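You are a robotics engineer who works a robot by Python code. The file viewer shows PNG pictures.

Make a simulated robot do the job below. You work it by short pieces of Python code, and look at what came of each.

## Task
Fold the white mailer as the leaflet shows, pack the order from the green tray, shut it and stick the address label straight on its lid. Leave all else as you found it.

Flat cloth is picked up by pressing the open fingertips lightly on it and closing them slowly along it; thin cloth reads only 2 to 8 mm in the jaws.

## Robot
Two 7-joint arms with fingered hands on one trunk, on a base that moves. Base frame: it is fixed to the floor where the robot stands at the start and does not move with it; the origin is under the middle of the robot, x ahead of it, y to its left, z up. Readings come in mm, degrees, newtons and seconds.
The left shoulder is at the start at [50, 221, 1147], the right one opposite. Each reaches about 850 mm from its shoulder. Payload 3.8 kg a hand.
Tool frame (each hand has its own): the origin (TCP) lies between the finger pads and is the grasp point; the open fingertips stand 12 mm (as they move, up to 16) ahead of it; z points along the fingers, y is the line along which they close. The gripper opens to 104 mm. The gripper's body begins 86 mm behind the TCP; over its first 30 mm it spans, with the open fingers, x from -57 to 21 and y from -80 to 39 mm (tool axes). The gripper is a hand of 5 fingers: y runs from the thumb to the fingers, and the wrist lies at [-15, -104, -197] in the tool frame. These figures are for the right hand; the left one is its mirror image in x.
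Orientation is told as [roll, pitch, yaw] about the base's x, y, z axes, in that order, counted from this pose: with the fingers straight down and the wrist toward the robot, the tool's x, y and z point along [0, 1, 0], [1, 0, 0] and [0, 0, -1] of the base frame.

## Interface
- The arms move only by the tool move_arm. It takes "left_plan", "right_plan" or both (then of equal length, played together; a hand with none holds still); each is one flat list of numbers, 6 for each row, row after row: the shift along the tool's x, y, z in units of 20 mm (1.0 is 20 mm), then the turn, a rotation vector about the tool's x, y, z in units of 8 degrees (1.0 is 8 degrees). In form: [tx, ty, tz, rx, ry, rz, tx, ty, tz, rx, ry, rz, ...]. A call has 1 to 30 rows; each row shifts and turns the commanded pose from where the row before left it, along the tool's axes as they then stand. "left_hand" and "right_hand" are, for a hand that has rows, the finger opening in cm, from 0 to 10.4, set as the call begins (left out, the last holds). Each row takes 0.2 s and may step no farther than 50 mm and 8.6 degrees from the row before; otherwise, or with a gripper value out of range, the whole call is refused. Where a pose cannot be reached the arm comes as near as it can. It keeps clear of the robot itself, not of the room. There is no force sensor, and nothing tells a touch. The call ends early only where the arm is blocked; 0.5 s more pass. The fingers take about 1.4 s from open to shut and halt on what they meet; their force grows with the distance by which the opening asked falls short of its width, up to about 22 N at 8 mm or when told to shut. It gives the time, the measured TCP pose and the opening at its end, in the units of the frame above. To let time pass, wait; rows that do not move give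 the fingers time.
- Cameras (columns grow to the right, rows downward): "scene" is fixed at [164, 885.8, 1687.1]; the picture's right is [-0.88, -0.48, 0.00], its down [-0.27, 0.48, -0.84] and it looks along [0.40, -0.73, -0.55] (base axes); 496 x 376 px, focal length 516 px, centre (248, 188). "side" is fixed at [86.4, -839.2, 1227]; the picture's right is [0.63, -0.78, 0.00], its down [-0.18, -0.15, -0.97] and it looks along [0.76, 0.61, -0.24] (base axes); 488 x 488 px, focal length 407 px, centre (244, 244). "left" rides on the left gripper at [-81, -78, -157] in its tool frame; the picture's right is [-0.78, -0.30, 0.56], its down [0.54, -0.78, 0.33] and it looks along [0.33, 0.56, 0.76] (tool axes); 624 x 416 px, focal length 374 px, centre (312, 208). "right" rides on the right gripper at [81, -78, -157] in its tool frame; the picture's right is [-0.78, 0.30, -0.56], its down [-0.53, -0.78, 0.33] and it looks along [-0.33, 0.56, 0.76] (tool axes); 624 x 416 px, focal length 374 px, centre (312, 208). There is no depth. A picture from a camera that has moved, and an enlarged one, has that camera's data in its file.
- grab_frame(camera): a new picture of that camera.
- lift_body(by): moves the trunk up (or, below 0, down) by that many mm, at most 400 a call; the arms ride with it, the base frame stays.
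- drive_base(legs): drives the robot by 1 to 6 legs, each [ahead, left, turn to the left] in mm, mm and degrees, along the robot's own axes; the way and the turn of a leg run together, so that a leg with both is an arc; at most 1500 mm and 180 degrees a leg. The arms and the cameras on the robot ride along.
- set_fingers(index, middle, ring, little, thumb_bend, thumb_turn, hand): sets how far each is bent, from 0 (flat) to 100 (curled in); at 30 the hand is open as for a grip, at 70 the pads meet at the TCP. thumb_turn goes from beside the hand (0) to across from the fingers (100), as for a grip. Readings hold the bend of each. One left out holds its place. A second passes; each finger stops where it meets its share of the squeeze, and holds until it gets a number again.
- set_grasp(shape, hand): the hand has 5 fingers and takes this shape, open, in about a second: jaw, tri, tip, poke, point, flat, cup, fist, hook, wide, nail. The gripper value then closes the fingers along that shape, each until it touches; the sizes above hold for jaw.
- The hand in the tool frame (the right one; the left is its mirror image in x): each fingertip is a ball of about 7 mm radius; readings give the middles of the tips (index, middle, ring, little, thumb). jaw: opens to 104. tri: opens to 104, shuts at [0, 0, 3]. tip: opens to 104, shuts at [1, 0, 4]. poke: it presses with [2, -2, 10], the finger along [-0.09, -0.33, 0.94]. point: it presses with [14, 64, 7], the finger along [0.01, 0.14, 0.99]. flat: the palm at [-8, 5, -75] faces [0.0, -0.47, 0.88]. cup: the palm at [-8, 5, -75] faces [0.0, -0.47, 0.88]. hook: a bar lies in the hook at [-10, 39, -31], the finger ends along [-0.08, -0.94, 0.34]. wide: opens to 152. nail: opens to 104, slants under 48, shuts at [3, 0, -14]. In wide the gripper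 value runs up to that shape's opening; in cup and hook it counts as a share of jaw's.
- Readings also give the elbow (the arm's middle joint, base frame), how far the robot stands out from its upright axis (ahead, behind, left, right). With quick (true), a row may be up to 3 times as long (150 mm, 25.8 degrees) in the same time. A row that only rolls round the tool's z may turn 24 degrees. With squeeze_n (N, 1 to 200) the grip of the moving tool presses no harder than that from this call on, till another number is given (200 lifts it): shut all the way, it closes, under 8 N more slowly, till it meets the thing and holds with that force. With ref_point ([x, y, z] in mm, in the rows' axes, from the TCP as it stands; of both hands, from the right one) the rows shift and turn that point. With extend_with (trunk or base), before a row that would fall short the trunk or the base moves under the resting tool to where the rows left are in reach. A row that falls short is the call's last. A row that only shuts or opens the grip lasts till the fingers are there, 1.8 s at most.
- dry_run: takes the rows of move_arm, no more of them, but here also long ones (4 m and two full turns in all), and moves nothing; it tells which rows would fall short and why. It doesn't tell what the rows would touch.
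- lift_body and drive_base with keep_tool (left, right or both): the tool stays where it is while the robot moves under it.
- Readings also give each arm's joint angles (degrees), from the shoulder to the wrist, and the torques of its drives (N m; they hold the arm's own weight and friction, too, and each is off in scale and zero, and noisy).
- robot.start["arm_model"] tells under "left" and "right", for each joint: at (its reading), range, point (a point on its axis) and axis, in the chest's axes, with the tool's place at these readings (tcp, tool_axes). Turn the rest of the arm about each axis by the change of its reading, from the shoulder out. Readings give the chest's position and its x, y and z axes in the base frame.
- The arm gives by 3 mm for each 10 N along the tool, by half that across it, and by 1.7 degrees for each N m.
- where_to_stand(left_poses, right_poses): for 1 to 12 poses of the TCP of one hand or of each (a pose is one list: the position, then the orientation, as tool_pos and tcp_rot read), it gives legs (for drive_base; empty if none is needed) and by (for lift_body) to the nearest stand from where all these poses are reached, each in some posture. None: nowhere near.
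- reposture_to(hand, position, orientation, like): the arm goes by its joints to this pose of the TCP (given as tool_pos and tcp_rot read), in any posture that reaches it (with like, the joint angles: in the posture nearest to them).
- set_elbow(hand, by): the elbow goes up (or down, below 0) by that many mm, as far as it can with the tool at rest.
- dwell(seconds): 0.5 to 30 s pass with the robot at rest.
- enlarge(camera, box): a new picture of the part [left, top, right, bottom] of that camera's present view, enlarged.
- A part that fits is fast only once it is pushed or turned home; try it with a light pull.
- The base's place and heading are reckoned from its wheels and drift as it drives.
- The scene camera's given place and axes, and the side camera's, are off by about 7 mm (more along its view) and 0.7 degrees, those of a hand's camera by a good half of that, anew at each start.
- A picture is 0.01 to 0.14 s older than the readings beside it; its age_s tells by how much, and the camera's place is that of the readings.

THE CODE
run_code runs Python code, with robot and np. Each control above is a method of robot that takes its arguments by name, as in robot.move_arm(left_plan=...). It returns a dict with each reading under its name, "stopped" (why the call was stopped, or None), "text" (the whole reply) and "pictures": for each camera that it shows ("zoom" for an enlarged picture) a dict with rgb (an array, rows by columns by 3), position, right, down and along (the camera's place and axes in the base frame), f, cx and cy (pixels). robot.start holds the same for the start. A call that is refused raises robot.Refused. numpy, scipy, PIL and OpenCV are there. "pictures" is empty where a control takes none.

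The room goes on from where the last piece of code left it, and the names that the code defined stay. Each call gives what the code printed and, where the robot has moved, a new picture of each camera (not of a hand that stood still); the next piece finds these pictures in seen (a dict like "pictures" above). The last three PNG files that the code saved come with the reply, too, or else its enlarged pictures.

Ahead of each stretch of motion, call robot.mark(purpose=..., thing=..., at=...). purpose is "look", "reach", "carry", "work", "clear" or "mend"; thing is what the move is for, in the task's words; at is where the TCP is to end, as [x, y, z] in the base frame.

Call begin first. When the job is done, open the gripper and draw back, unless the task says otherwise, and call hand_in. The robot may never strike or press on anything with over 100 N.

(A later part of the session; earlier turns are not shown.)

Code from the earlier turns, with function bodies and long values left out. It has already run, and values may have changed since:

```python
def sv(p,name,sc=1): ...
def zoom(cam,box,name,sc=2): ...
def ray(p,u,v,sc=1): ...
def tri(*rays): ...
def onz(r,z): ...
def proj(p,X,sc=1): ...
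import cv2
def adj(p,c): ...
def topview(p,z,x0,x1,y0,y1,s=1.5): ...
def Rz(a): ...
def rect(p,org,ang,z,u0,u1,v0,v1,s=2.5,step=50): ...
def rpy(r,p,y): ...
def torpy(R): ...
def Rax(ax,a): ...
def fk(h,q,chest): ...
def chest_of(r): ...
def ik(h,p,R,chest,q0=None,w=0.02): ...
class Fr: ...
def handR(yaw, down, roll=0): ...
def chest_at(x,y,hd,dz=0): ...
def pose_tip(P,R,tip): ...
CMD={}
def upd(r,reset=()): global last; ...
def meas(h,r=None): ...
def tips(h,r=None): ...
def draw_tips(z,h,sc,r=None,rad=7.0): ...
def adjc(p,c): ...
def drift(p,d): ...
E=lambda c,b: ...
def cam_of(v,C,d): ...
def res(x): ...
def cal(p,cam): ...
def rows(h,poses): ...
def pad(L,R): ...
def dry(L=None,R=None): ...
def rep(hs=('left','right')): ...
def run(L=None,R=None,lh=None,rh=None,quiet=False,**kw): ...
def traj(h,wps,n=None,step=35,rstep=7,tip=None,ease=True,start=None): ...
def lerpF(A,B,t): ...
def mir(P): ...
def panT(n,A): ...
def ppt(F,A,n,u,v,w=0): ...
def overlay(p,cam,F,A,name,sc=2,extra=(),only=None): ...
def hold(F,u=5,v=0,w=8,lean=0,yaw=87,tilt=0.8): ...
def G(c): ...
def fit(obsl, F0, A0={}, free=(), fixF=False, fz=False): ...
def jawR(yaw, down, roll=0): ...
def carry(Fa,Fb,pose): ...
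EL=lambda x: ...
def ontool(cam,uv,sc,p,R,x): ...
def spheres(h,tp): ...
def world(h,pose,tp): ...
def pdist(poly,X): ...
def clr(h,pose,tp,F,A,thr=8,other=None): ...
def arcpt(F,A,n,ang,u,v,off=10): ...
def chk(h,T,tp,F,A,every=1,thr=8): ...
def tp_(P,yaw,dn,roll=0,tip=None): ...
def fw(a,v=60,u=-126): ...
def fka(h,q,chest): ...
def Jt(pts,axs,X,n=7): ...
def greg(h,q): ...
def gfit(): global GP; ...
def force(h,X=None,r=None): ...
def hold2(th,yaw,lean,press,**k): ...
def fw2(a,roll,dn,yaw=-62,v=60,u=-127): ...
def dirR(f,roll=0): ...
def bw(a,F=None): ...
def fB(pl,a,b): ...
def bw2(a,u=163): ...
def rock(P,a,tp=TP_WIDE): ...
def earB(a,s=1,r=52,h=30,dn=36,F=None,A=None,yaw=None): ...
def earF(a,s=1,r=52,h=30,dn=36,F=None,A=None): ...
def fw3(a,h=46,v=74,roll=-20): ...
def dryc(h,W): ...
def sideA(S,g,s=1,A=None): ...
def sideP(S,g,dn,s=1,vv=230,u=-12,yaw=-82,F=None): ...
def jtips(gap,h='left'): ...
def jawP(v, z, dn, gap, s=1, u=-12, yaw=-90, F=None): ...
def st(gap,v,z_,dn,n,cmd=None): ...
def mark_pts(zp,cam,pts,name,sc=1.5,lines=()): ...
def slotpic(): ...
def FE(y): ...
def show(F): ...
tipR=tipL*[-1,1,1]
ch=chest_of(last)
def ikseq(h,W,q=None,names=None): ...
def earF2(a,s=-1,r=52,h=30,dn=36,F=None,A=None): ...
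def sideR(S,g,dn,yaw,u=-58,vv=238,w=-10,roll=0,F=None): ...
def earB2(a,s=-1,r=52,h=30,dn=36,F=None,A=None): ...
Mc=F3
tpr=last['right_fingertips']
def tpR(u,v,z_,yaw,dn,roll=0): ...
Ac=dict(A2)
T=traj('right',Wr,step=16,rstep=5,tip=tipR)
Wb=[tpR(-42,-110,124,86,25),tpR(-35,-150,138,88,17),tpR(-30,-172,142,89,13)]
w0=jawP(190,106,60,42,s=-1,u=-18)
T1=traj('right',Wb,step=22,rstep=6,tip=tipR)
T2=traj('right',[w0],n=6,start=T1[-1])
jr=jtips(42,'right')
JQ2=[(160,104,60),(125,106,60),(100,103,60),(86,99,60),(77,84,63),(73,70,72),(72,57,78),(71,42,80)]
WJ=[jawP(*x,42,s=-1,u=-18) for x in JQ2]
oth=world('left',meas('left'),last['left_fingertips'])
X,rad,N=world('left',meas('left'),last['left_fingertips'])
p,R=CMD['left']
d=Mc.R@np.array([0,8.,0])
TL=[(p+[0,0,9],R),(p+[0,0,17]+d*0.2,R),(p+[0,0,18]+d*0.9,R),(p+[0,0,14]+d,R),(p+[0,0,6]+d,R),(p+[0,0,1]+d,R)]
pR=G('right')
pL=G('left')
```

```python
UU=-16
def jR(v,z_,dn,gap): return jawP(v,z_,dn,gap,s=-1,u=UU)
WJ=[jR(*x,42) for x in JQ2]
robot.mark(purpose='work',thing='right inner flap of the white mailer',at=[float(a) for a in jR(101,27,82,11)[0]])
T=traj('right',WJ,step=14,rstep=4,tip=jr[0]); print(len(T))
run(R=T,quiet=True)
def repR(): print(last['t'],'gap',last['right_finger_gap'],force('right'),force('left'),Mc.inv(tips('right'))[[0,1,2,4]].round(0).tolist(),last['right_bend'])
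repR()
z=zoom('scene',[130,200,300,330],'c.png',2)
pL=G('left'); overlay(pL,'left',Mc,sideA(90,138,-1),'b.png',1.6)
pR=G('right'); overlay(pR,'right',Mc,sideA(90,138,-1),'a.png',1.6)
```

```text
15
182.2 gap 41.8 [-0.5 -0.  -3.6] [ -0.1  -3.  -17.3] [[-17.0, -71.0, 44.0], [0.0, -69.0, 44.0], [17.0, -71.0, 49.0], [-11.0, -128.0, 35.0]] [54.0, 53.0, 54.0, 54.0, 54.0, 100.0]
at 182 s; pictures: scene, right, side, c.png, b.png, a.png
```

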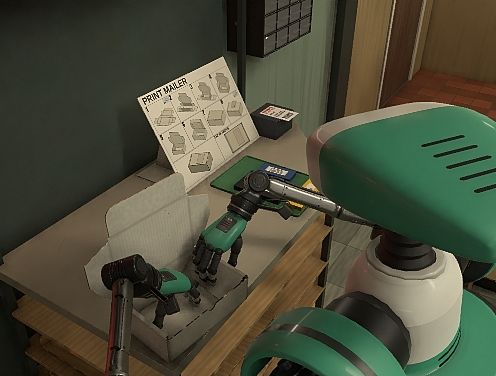

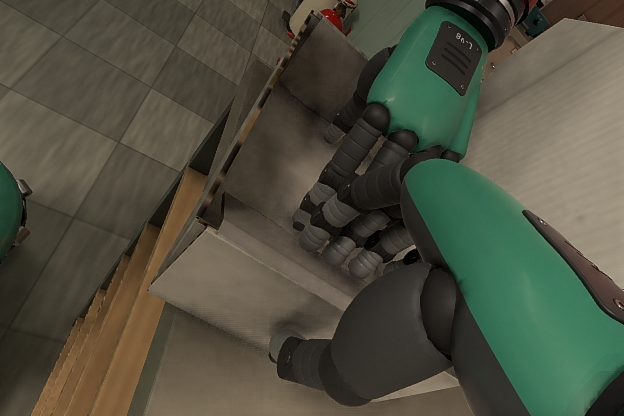

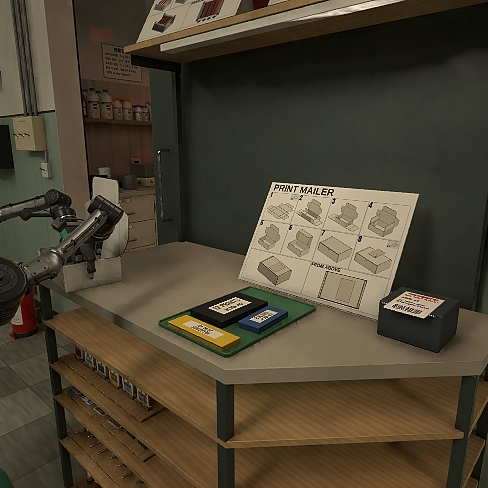

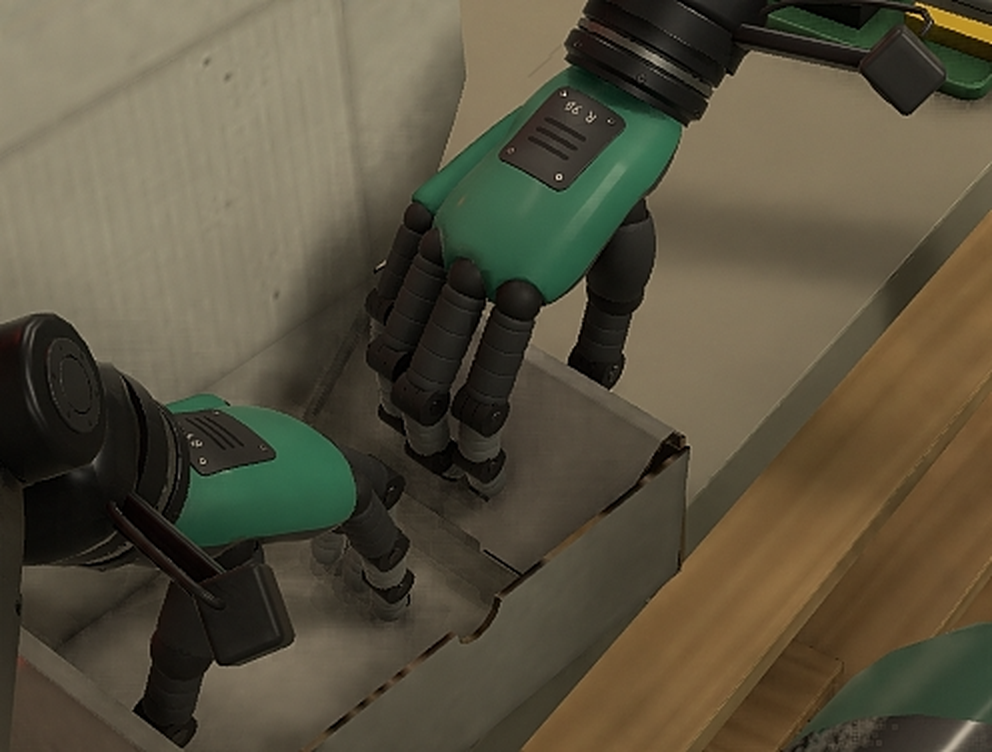

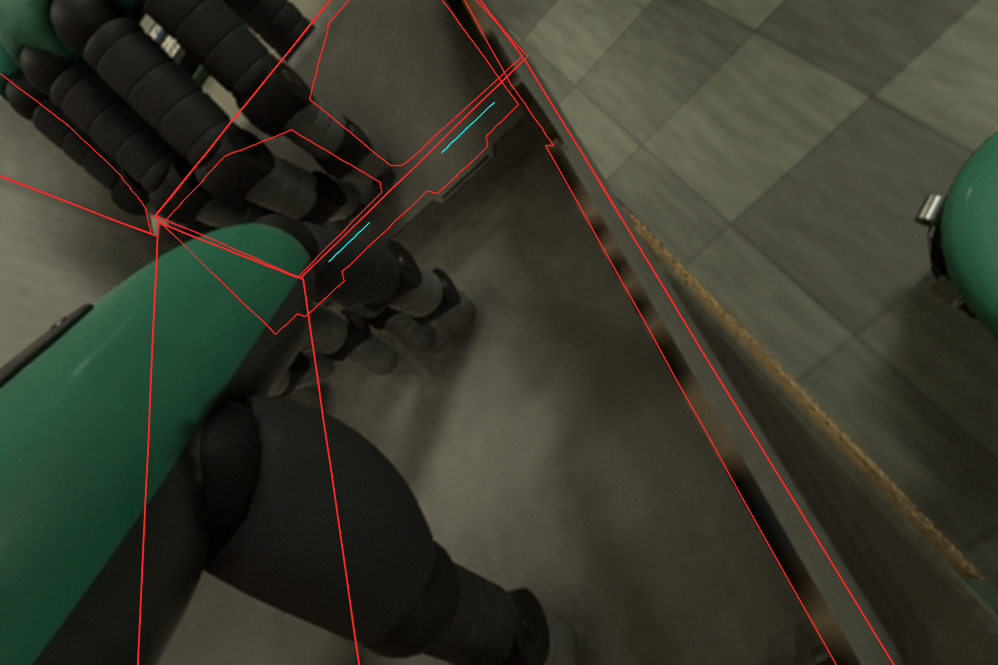

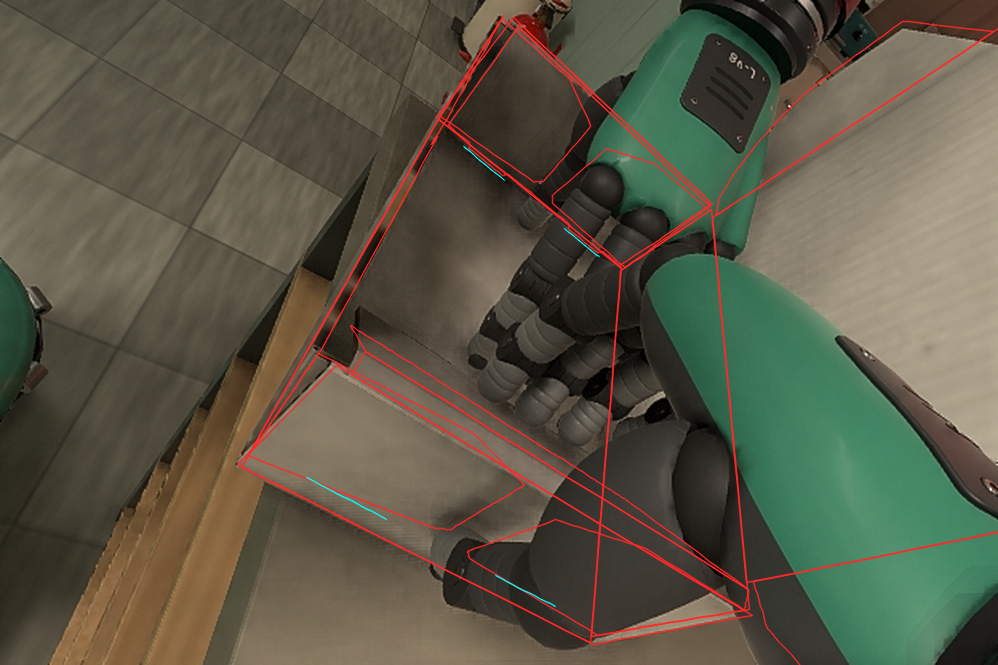

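```python
def stR(gap,v,z_,dn,n,cmd=None):
    run(R=traj('right',[jR(v,z_,dn,gap)],n=n,ease=False),rh=(gap/10 if cmd is None else cmd),quiet=True); repR()
stR(30,83,31,82,2)
stR(19,94,26,83,2)
stR(11,102,29.5,75,6,cmd=0)
def slotL():
    z=zoom('left',[255,45,345,115],'b.png',1.5); mark_pts(z,'left',[],'b.png')
slotL()
z=zoom('scene',[180,250,270,320],'c.png',2)
```

```text
183.2 gap 35.2 [-0.9 -0.  -3. ] [  0.8  -2.9 -17.4] [[-18.0, -77.0, 31.0], [-1.0, -76.0, 32.0], [16.0, -78.0, 35.0], [-12.0, -123.0, 27.0]] [56.0, 56.0, 57.0, 59.0, 58.0, 100.0]
184.2 gap 27.5 [ 1.6  2.  -2.7] [  0.7  -2.  -17. ] [[-16.0, -92.0, 27.0], [0.0, -90.0, 26.0], [18.0, -91.0, 29.0], [-12.0, -123.0, 25.0]] [61.0, 61.0, 60.0, 62.0, 62.0, 100.0]
185.9 gap 17.7 [2.6 1.4 4.2] [  1.2  -2.  -17.1] [[-16.0, -101.0, 28.0], [-0.0, -100.0, 29.0], [16.0, -99.0, 33.0], [-10.0, -122.0, 26.0]] [66.0, 66.0, 64.0, 65.0, 65.0, 100.0]
at 186 s; pictures: scene, right, side, b.png, c.png
```

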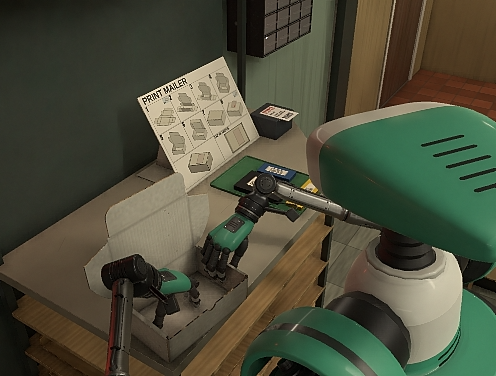

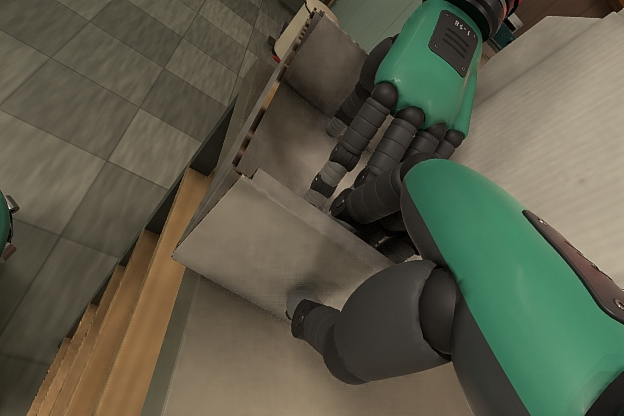

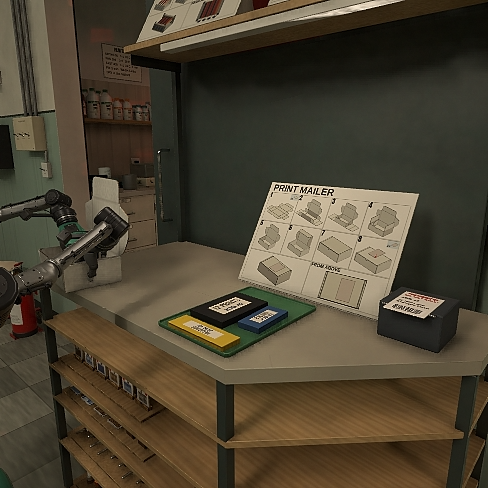

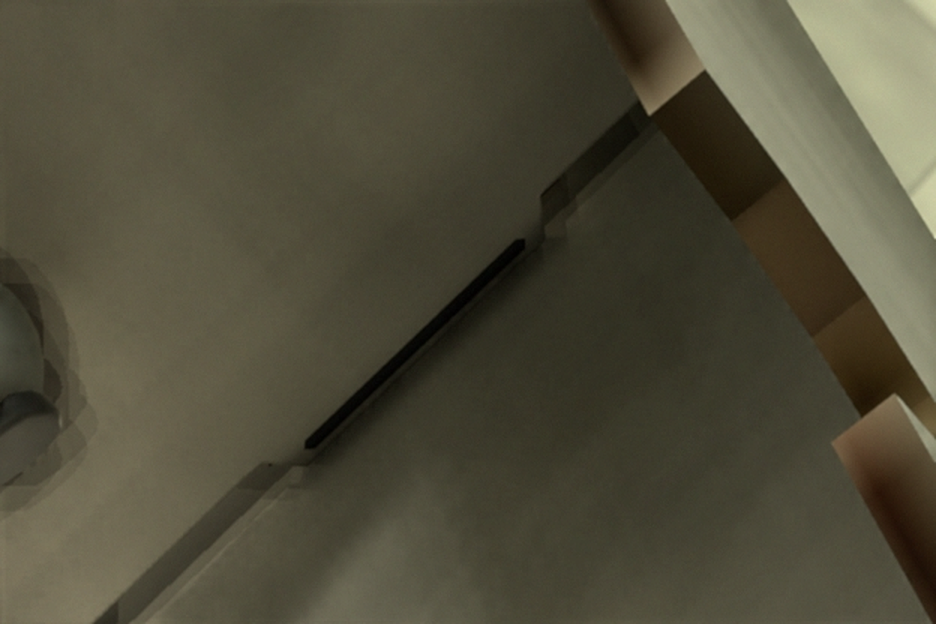

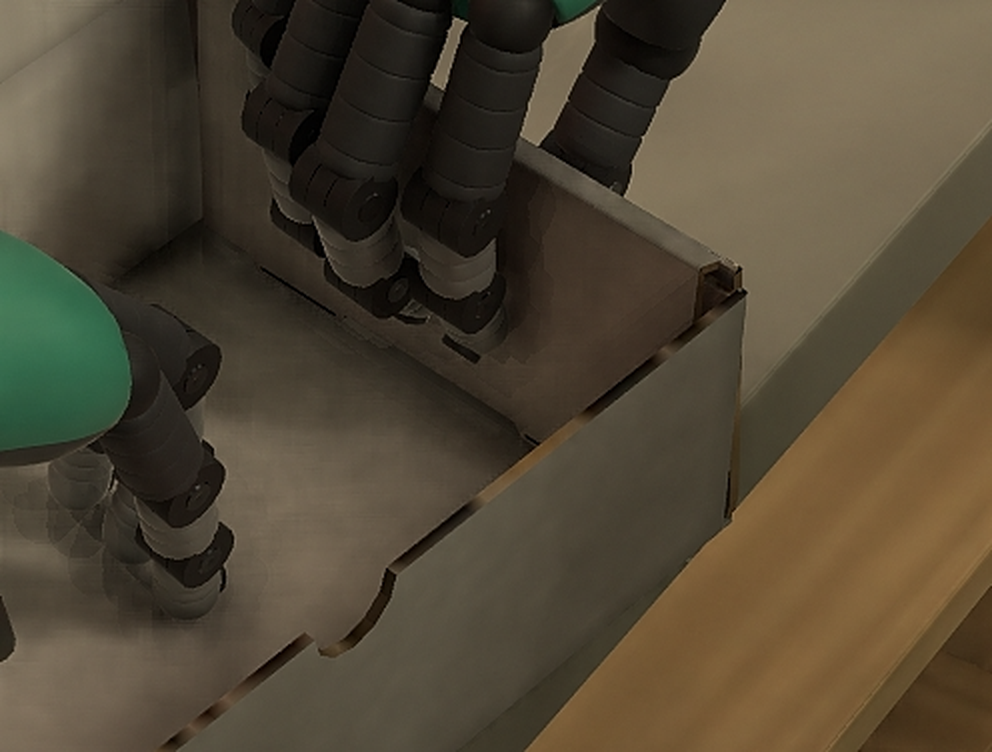

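```python
p,R=CMD['right']
w=(p+np.array([0,0,-3.0])+Mc.R@np.array([0,1.0,0]),jawR(Mc.ang+90,86))
run(R=traj('right',[w],n=5,ease=False),quiet=True); repR()
slotL()
z=zoom('scene',[180,250,270,320],'c.png',2)
```

```text
187.6 gap 10.8 [ 2.6  4.3 -3. ] [  1.2  -2.  -16.8] [[-16.0, -102.0, 27.0], [-1.0, -102.0, 26.0], [16.0, -102.0, 31.0], [-10.0, -122.0, 27.0]] [69.0, 68.0, 67.0, 67.0, 67.0, 100.0]
at 188 s; pictures: scene, right, side, b.png, c.png
```

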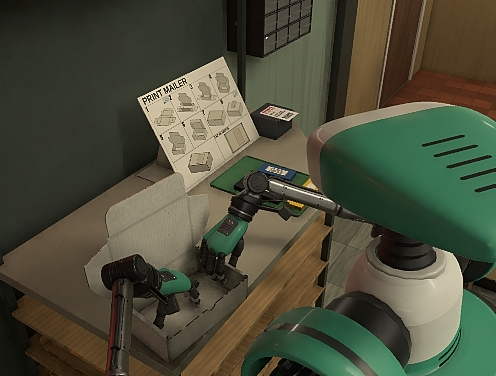

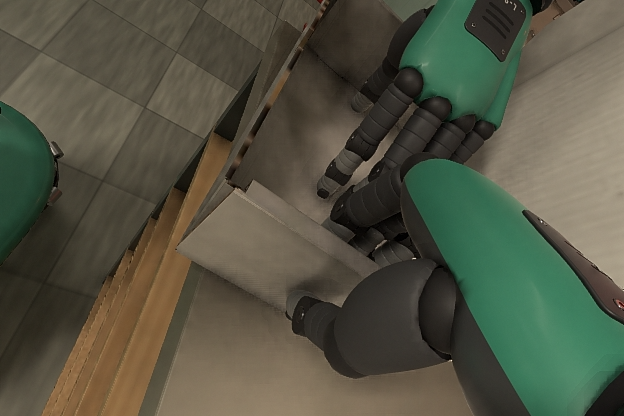

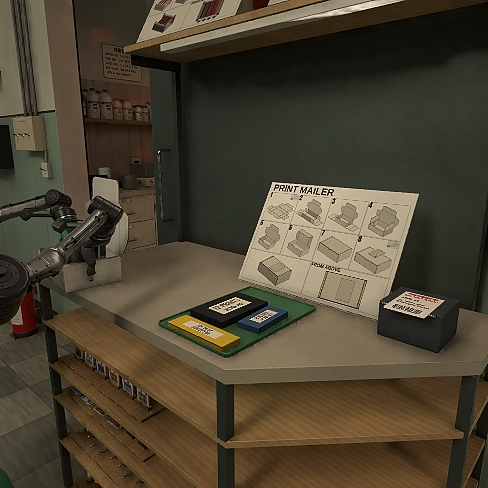

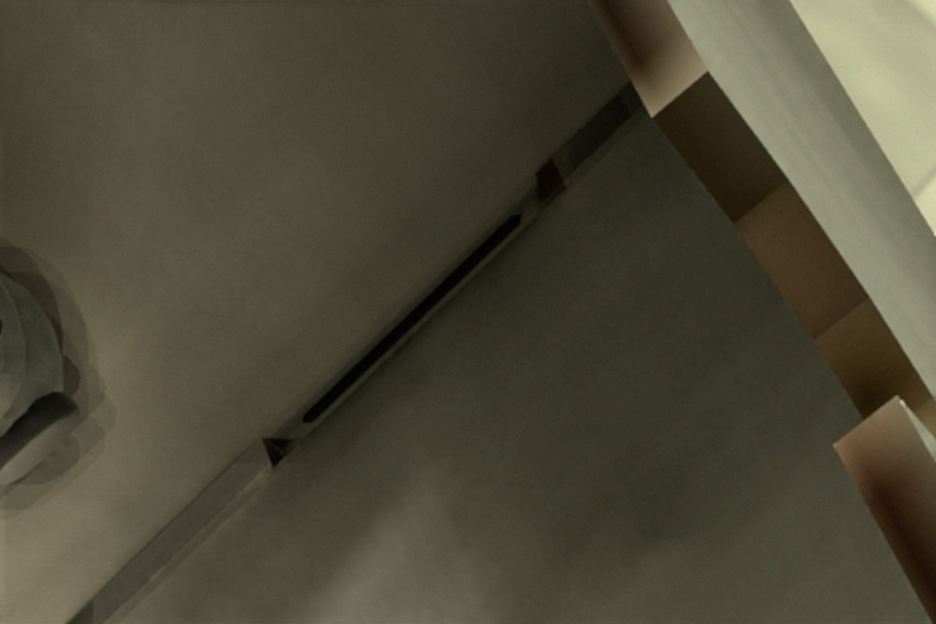

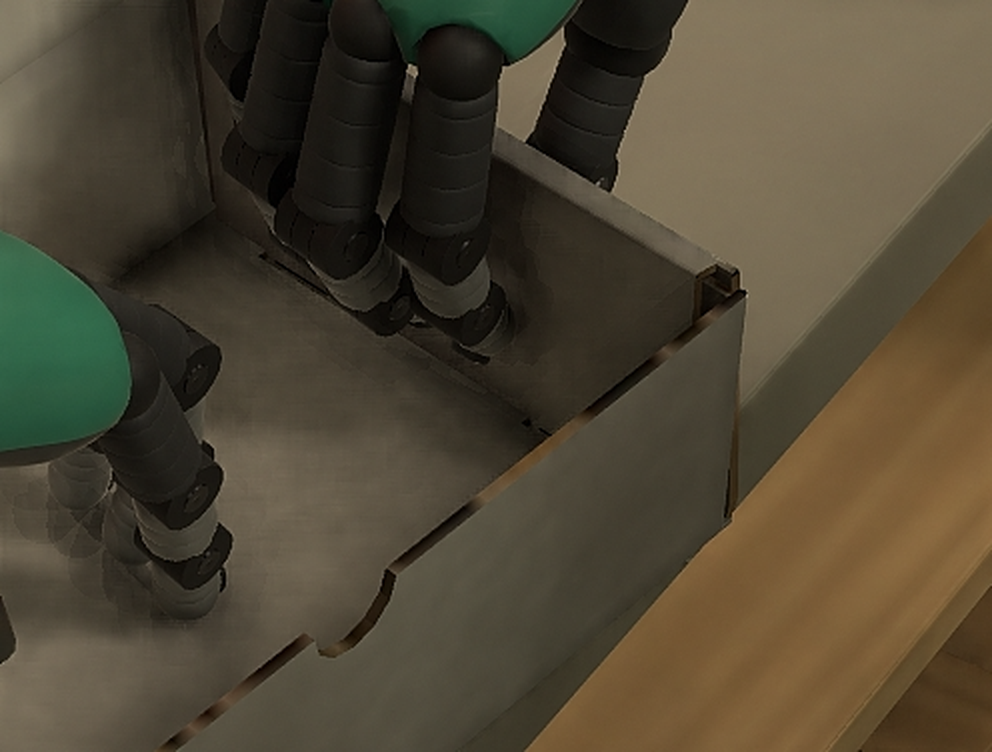

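```python
p,R=CMD['right']
w=(p+np.array([0,0,-12.0])+Mc.R@np.array([-2,-3.5,0]),jawR(Mc.ang+90,91))
run(R=traj('right',[w],n=4,ease=False),quiet=True); repR()
slotL()
z=zoom('scene',[195,262,245,300],'c.png',2)
```

```text
188.7 gap 11.0 [ -2.8   1.4 -21.2] [ -0.4  -0.  -15.9] [[-17.0, -104.0, 23.0], [-1.0, -104.0, 22.0], [14.0, -104.0, 27.0], [-12.0, -123.0, 24.0]] [69.0, 68.0, 67.0, 68.0, 68.0, 100.0]
at 189 s; pictures: scene, right, side, b.png, c.png
```

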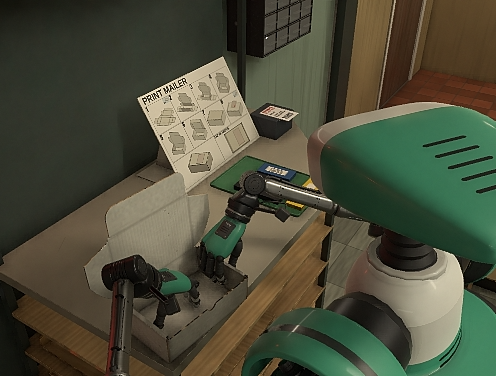

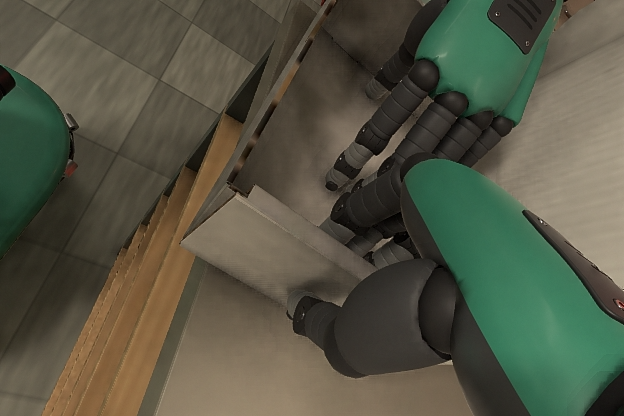

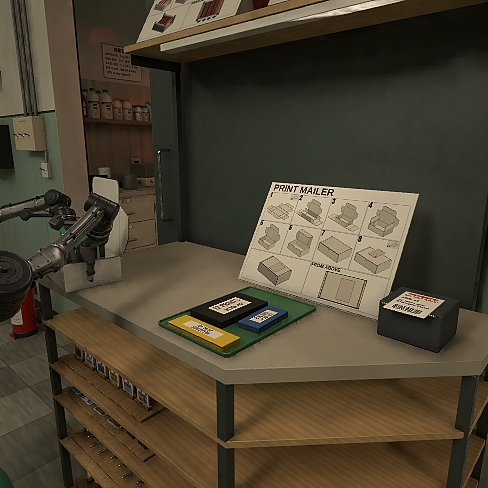

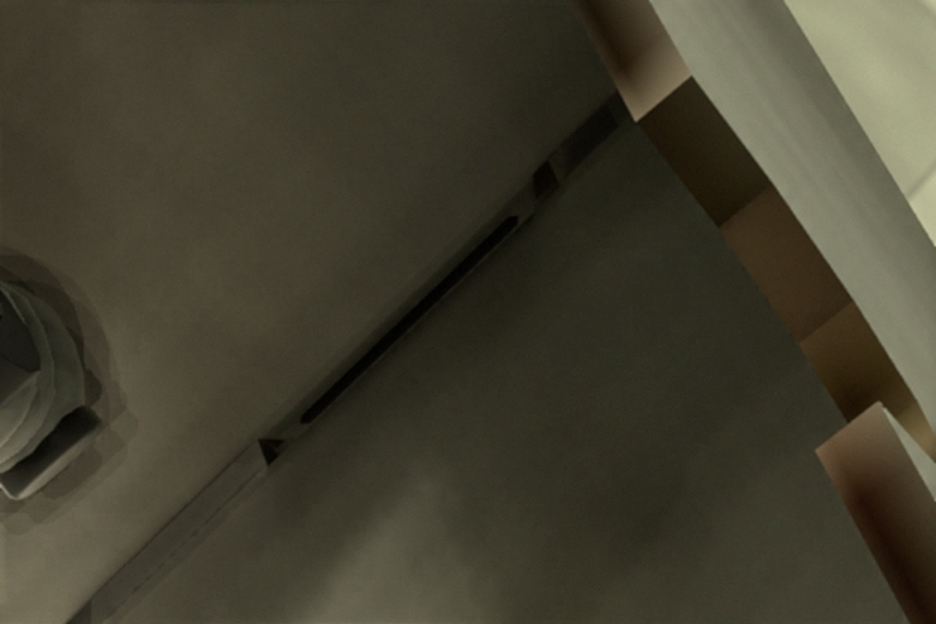

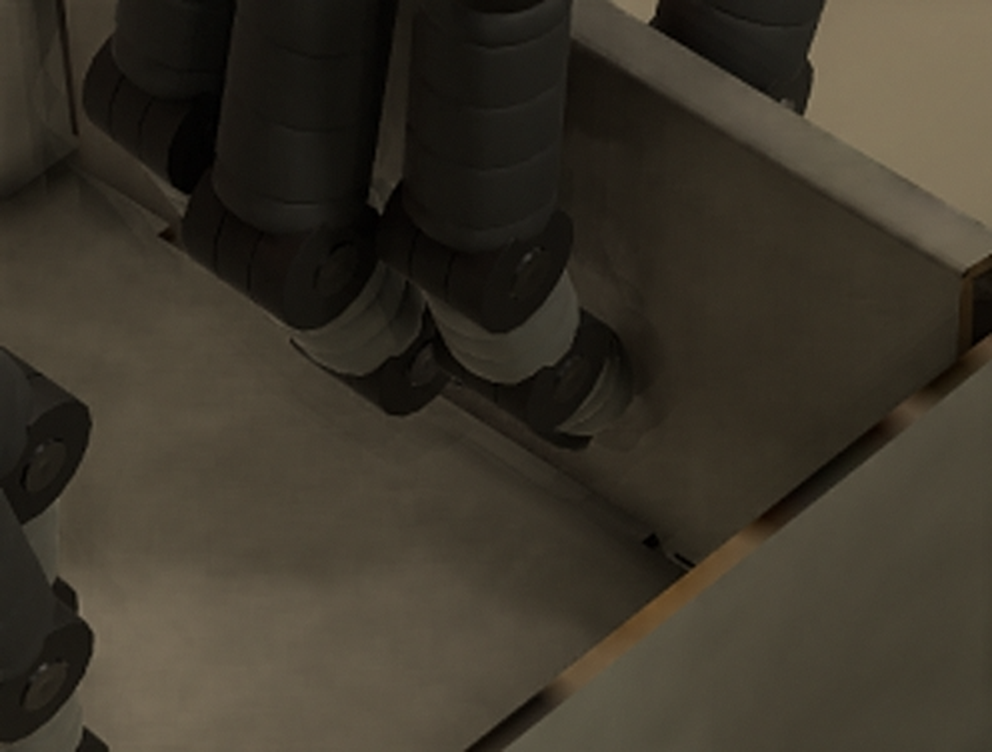

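```python
w=(Mc.p(-11,-113.5,25),jawR(Mc.ang+90,88))
run(R=traj('right',[(w[0]-[0,0,6],w[1])],n=2,ease=False),quiet=True)
run(R=traj('right',[(w[0]+[0,0,1],w[1])],n=2,ease=False),rh=2.6,quiet=True); repR()
slotL()
z=zoom('scene',[180,250,270,320],'c.png',2)
```

```text
190.5 gap 21.4 [ 0.7  1.1 -2. ] [  1.3  -1.2 -16.9] [[-18.0, -98.0, 24.0], [-2.0, -98.0, 24.0], [15.0, -96.0, 27.0], [-13.0, -131.0, 24.0]] [64.0, 63.0, 62.0, 63.0, 63.0, 100.0]
at 190 s; pictures: scene, right, side, b.png, c.png
```

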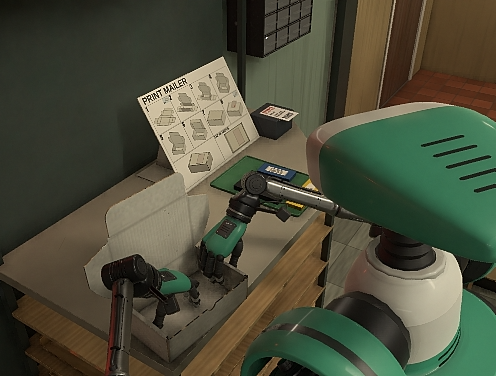

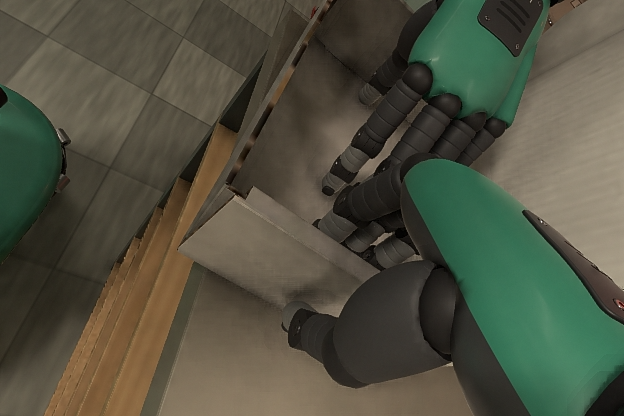

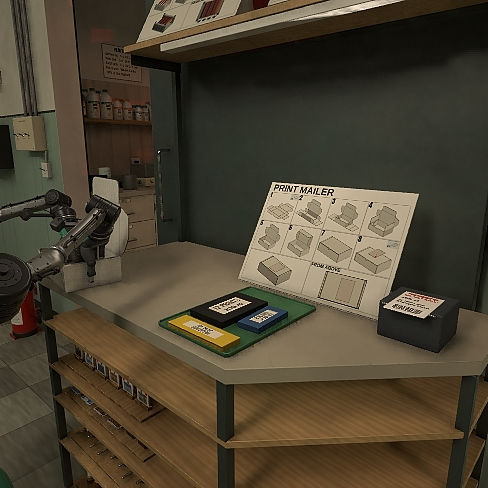

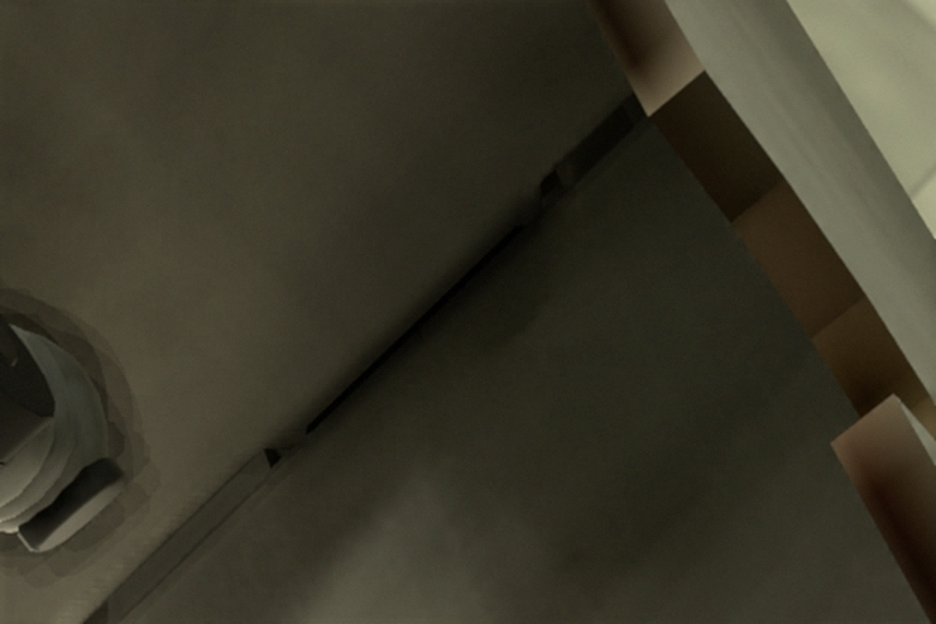

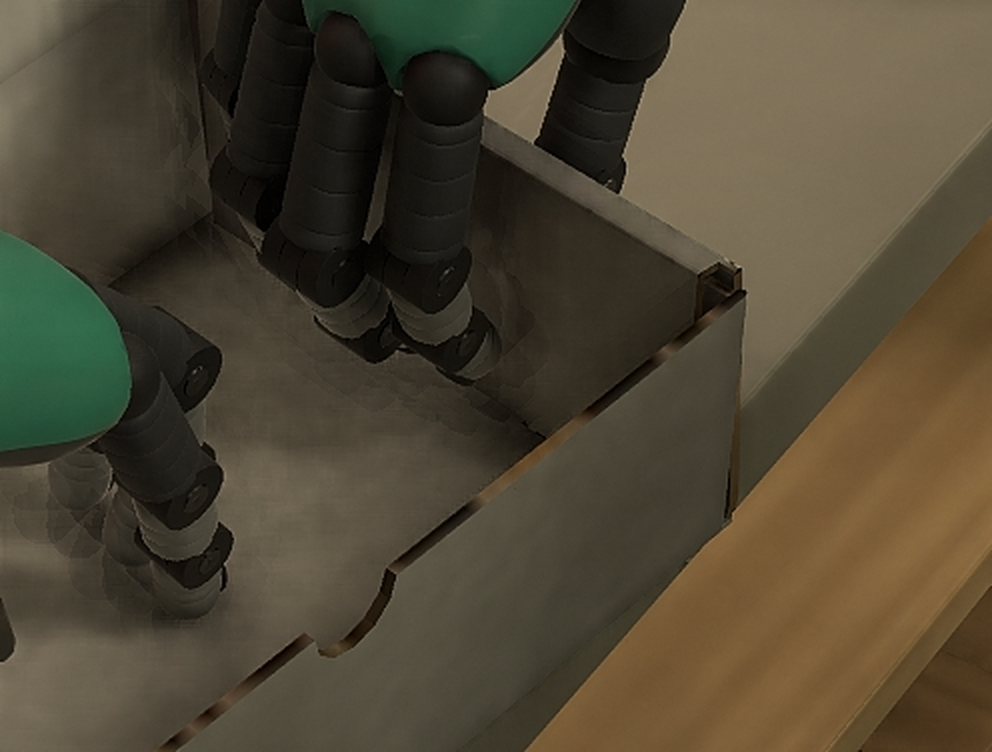

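```python
Ac=dict(Ac,eBR=90,eFR=90,SR=90,stR=85,IR=95,F=86)
z=zoom('side',[250,225,400,315],'a.png',2.2)
zl=zoom('side',[305,270,375,312],'b.png',2)
z=zoom('side',[375,280,465,335],'c.png',2)
for stand,by in(((233,0,0),0),((233,0,0),-60),((233,-30,0),0)):
    cp=np.array([stand[0]+3,stand[1],1173+by]); cR=Rz(stand[2]+8)@ch[1]
    for hd,dn in((0,20),(-10,20),(-20,20)):
        q,e,pts=ik('right',np.array([815,-625,925.]),jawR(hd,dn),(cp,cR),[20,30,0,60,90,-40,-60])
        print(stand,by,hd,dn,q.round(0),round(e,1),round(np.linalg.norm(pts[5]-pts[1])))
```

```text
(233, 0, 0) 0 0 20 [  31.   30.   43.   46.  119.  -56. -110.] 0.0 594
(233, 0, 0) 0 -10 20 [  27.   21.   47.   60.  115.  -44. -110.] 0.0 568
(233, 0, 0) 0 -20 20 [  28.   13.   50.   68.  111.  -34. -114.] 0.0 548
(233, 0, 0) -60 0 20 [ 28.  31.  42.  59. 114. -50. -97.] 0.0 569
(233, 0, 0) -60 -10 20 [ 25.  23.  44.  70. 109. -38. -96.] 0.0 541
(233, 0, 0) -60 -20 20 [ 24.  17.  44.  78. 104. -26. -97.] 0.0 520
(233, -30, 0) 0 0 20 [  26.   25.   43.   57.  116.  -52. -106.] 0.0 573
(233, -30, 0) 0 -10 20 [  24.   17.   46.   68.  113.  -41. -108.] 0.0 548
(233, -30, 0) 0 -20 20 [  25.    9.   48.   75.  109.  -32. -112.] 0.0 529
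at 190 s; pictures: a.png, b.png, c.png
```

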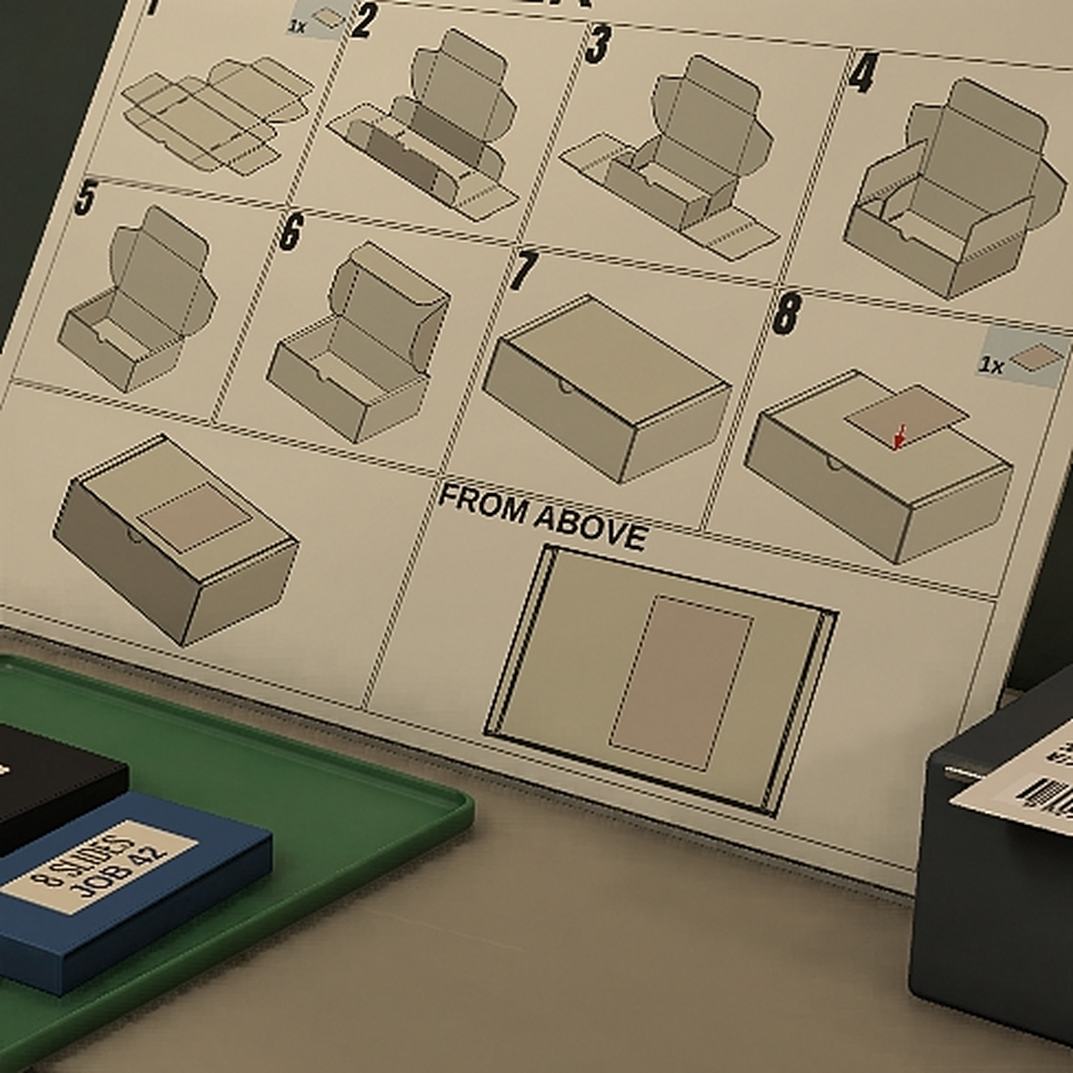

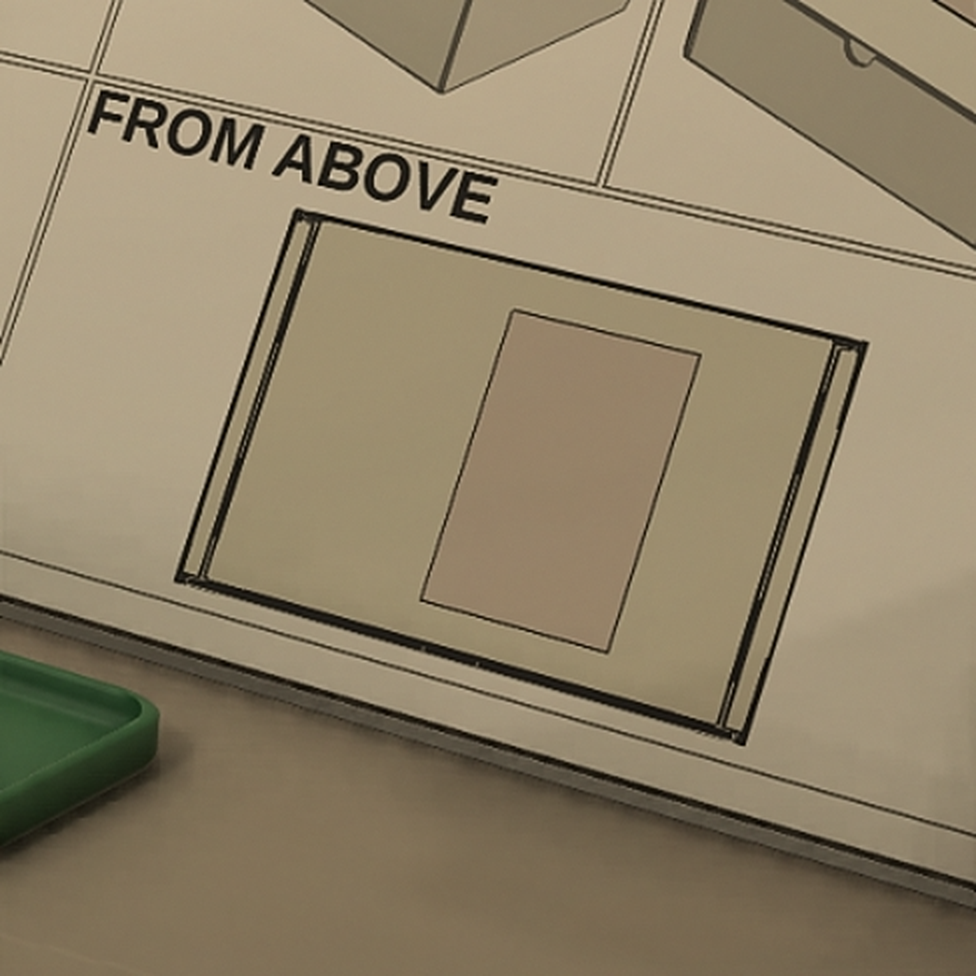

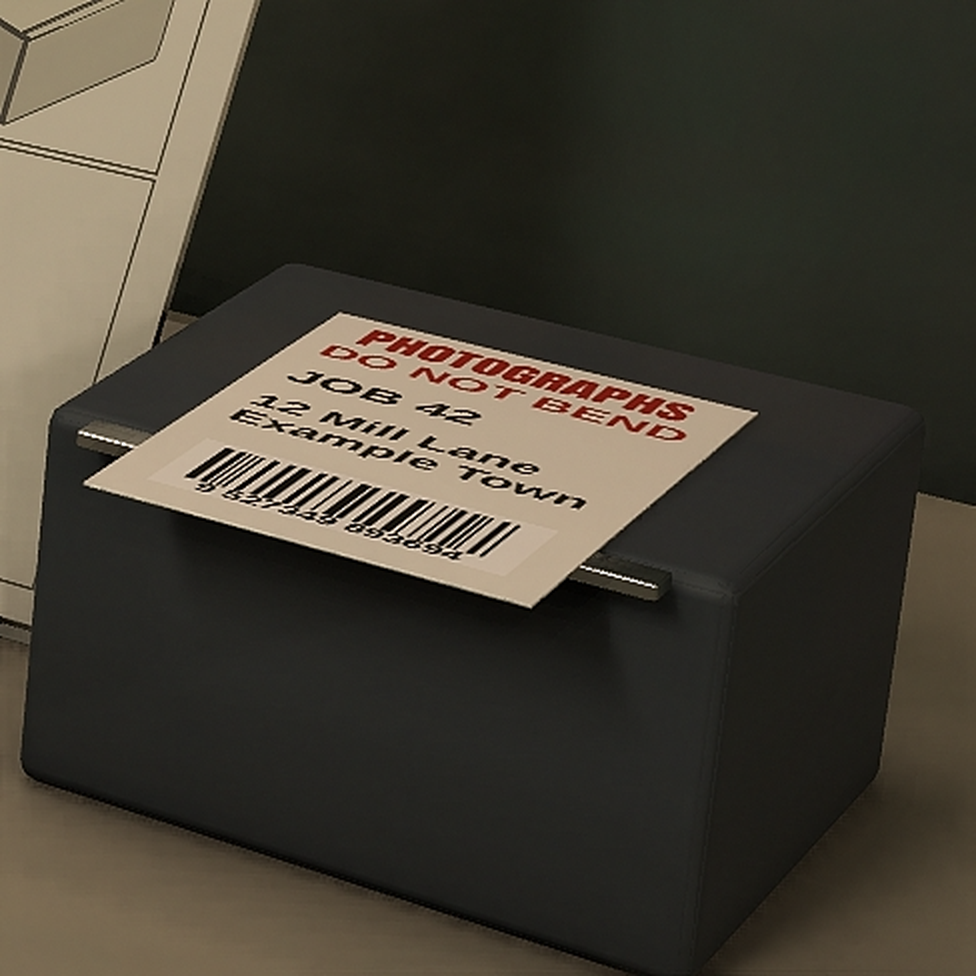

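```python
Hh=cv2.getPerspectiveTransform(np.float32([(297,209),(868,342),(744,745),(176,580)]),np.float32([(76.5,118.5),(76.5,-118.5),(-76.5,-118.5),(-76.5,118.5)]))
LB=cv2.perspectiveTransform(np.float32([[(513,310),(701,354),(608,653),(421,600)]]),Hh)[0]
print(LB.round(1),LB.mean(0))
pl,Rl=CMD['left']; p,R=CMD['right']
Hold0=(pl.copy(),Rl.copy())
robot.mark(purpose='carry',thing='white mailer',at=[690.,-105.,880.])
run(L=[(pl+[0,0,12],Rl),(pl+[0,0,26],Rl),(pl+[0,0,32],Rl)],R=[(p+[0,0,1],R)],rh=0.5,quiet=True); repR()
print(Mc.inv(tips('left')).round(0))
z=zoom('scene',[80,170,300,376],'c.png',2)
```

```text
[[ 57.5  18.1]
 [ 57.9 -58.9]
 [-58.  -59.1]
 [-58.   18. ]] [ -0.2 -20.5]
192.3 gap 8.3 [ 0.  -0.3  0.5] [ 0.2 -0.4 -0.1] [[-18.0, -104.0, 23.0], [-2.0, -106.0, 24.0], [16.0, -106.0, 27.0], [-12.0, -125.0, 24.0]] [68.0, 69.0, 70.0, 70.0, 66.0, 100.0]
[[ -8. -25.  28.]
 [  9. -23.  29.]
 [ 26. -24.  35.]
 [ 40. -24.  53.]
 [ -2.  85.  28.]]
at 192 s; pictures: scene, right, left, side, c.png
```

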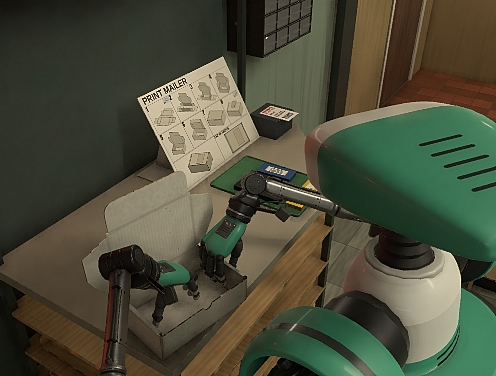

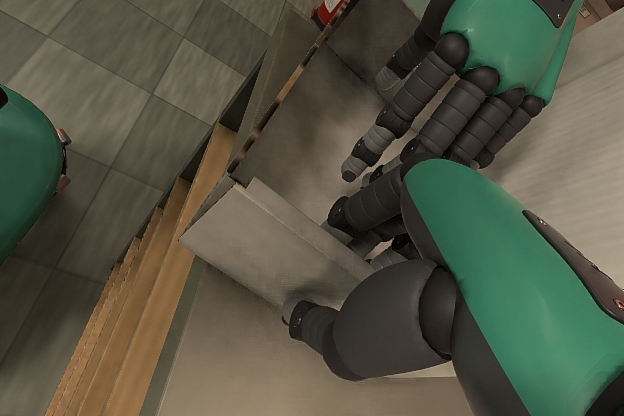

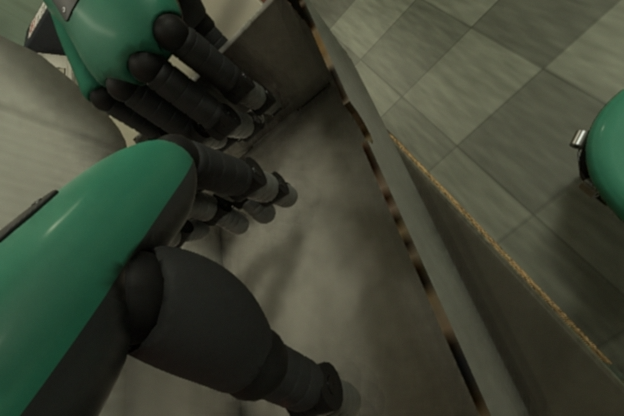

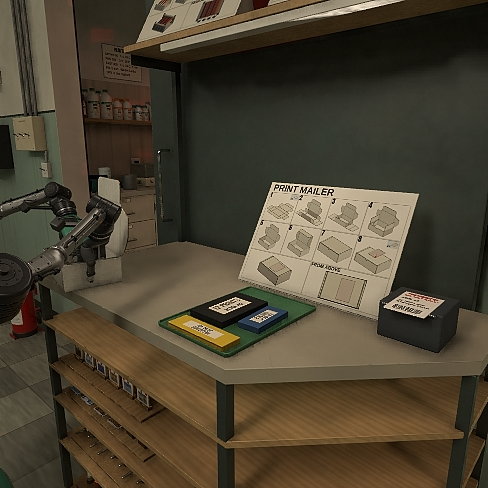

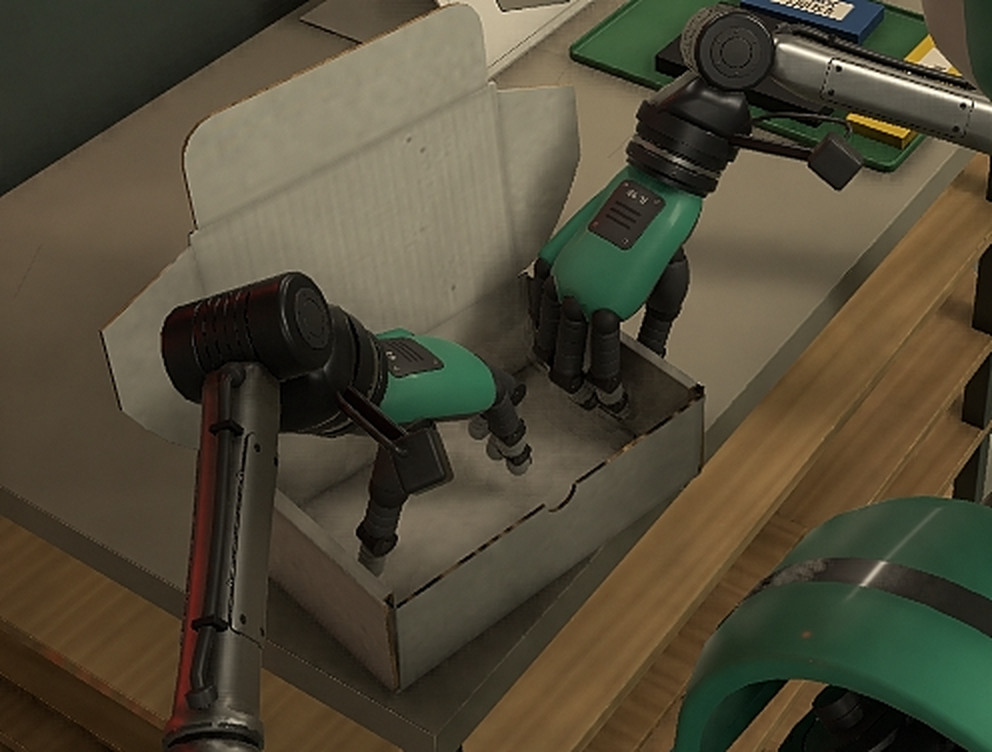

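```python
relL=(meas('left'),dict(CMD)); 
old={h:meas(h) for h in('left','right')}; b0=last['robot x, y, heading']
r=robot.drive_base(legs=[[51,-313,10]]); print(r['stopped'],r['t'],r['robot x, y, heading'])
b1=r['robot x, y, heading']
Fa,Fb=Fr(b0[0],b0[1],b0[2]),Fr(b1[0],b1[1],b1[2])
upd(r)
for h in('left','right'): CMD[h]=carry(Fa,Fb,CMD[h])
Hold0=carry(Fa,Fb,Hold0)
rep()
o=Fb.p(Fa.inv(Mc.o)); Mg=Fr(o[0],o[1],Mc.ang+b1[2]-b0[2]); print(Mg.o,Mg.ang)
pR=G('right'); overlay(pR,'right',Mg,Ac,'a.png',1.6)
pL=G('left'); overlay(pL,'left',Mg,Ac,'b.png',1.6)
z=zoom('scene',[170,130,350,300],'c.png',2); overlay(z,'scene',Mg,Ac,'c.png',2)
```

```text
None 195.1 [224.5, 9.9, 1.2]
left pos [698.3  39.4 884.7] rpy [  3.9  -0.9 -92.4] err [ 3.9 -1.5  0.9] [0.2 0.1 0.2] gap 94.6 
   q [53.1, 30.2, -48.5, 97.6, 78.3, -77.7, -45.9] tq [14.51, -2.18, 5.63, 3.94, 0.35, 0.27, -0.15] elb [467.9, 362.3, 1001.7] 
   tips [[-6.3, 54.5, 4.3], [10.9, 52.5, 4.1], [28.4, 54.1, -0.2], [43.4, 53.7, -17.6], [-0.5, -54.9, 3.2]]
right pos [ 682.3 -103.4  879.1] rpy [-0.1 -1.9 87.4] err [ 1.7 -2.1 -0.9] [-0.1 -0.1 -0. ] gap 6.4 
   q [39.8, 40.9, -32.9, 104.4, 81.9, -81.9, -47.4] tq [9.69, 4.34, 11.34, 4.11, 0.57, 0.64, -0.05] elb [425.3, -387.0, 985.5] 
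   tips [[5.9, 9.9, 4.2], [-11.5, 9.4, 3.4], [-26.7, 8.8, -0.3], [-41.2, 7.3, -12.3], [0.0, -11.5, 2.9]]
[696.7  11.6 853. ] -2.6000000000000014
at 195 s; pictures: scene, right, left, side, a.png, b.png, c.png
```

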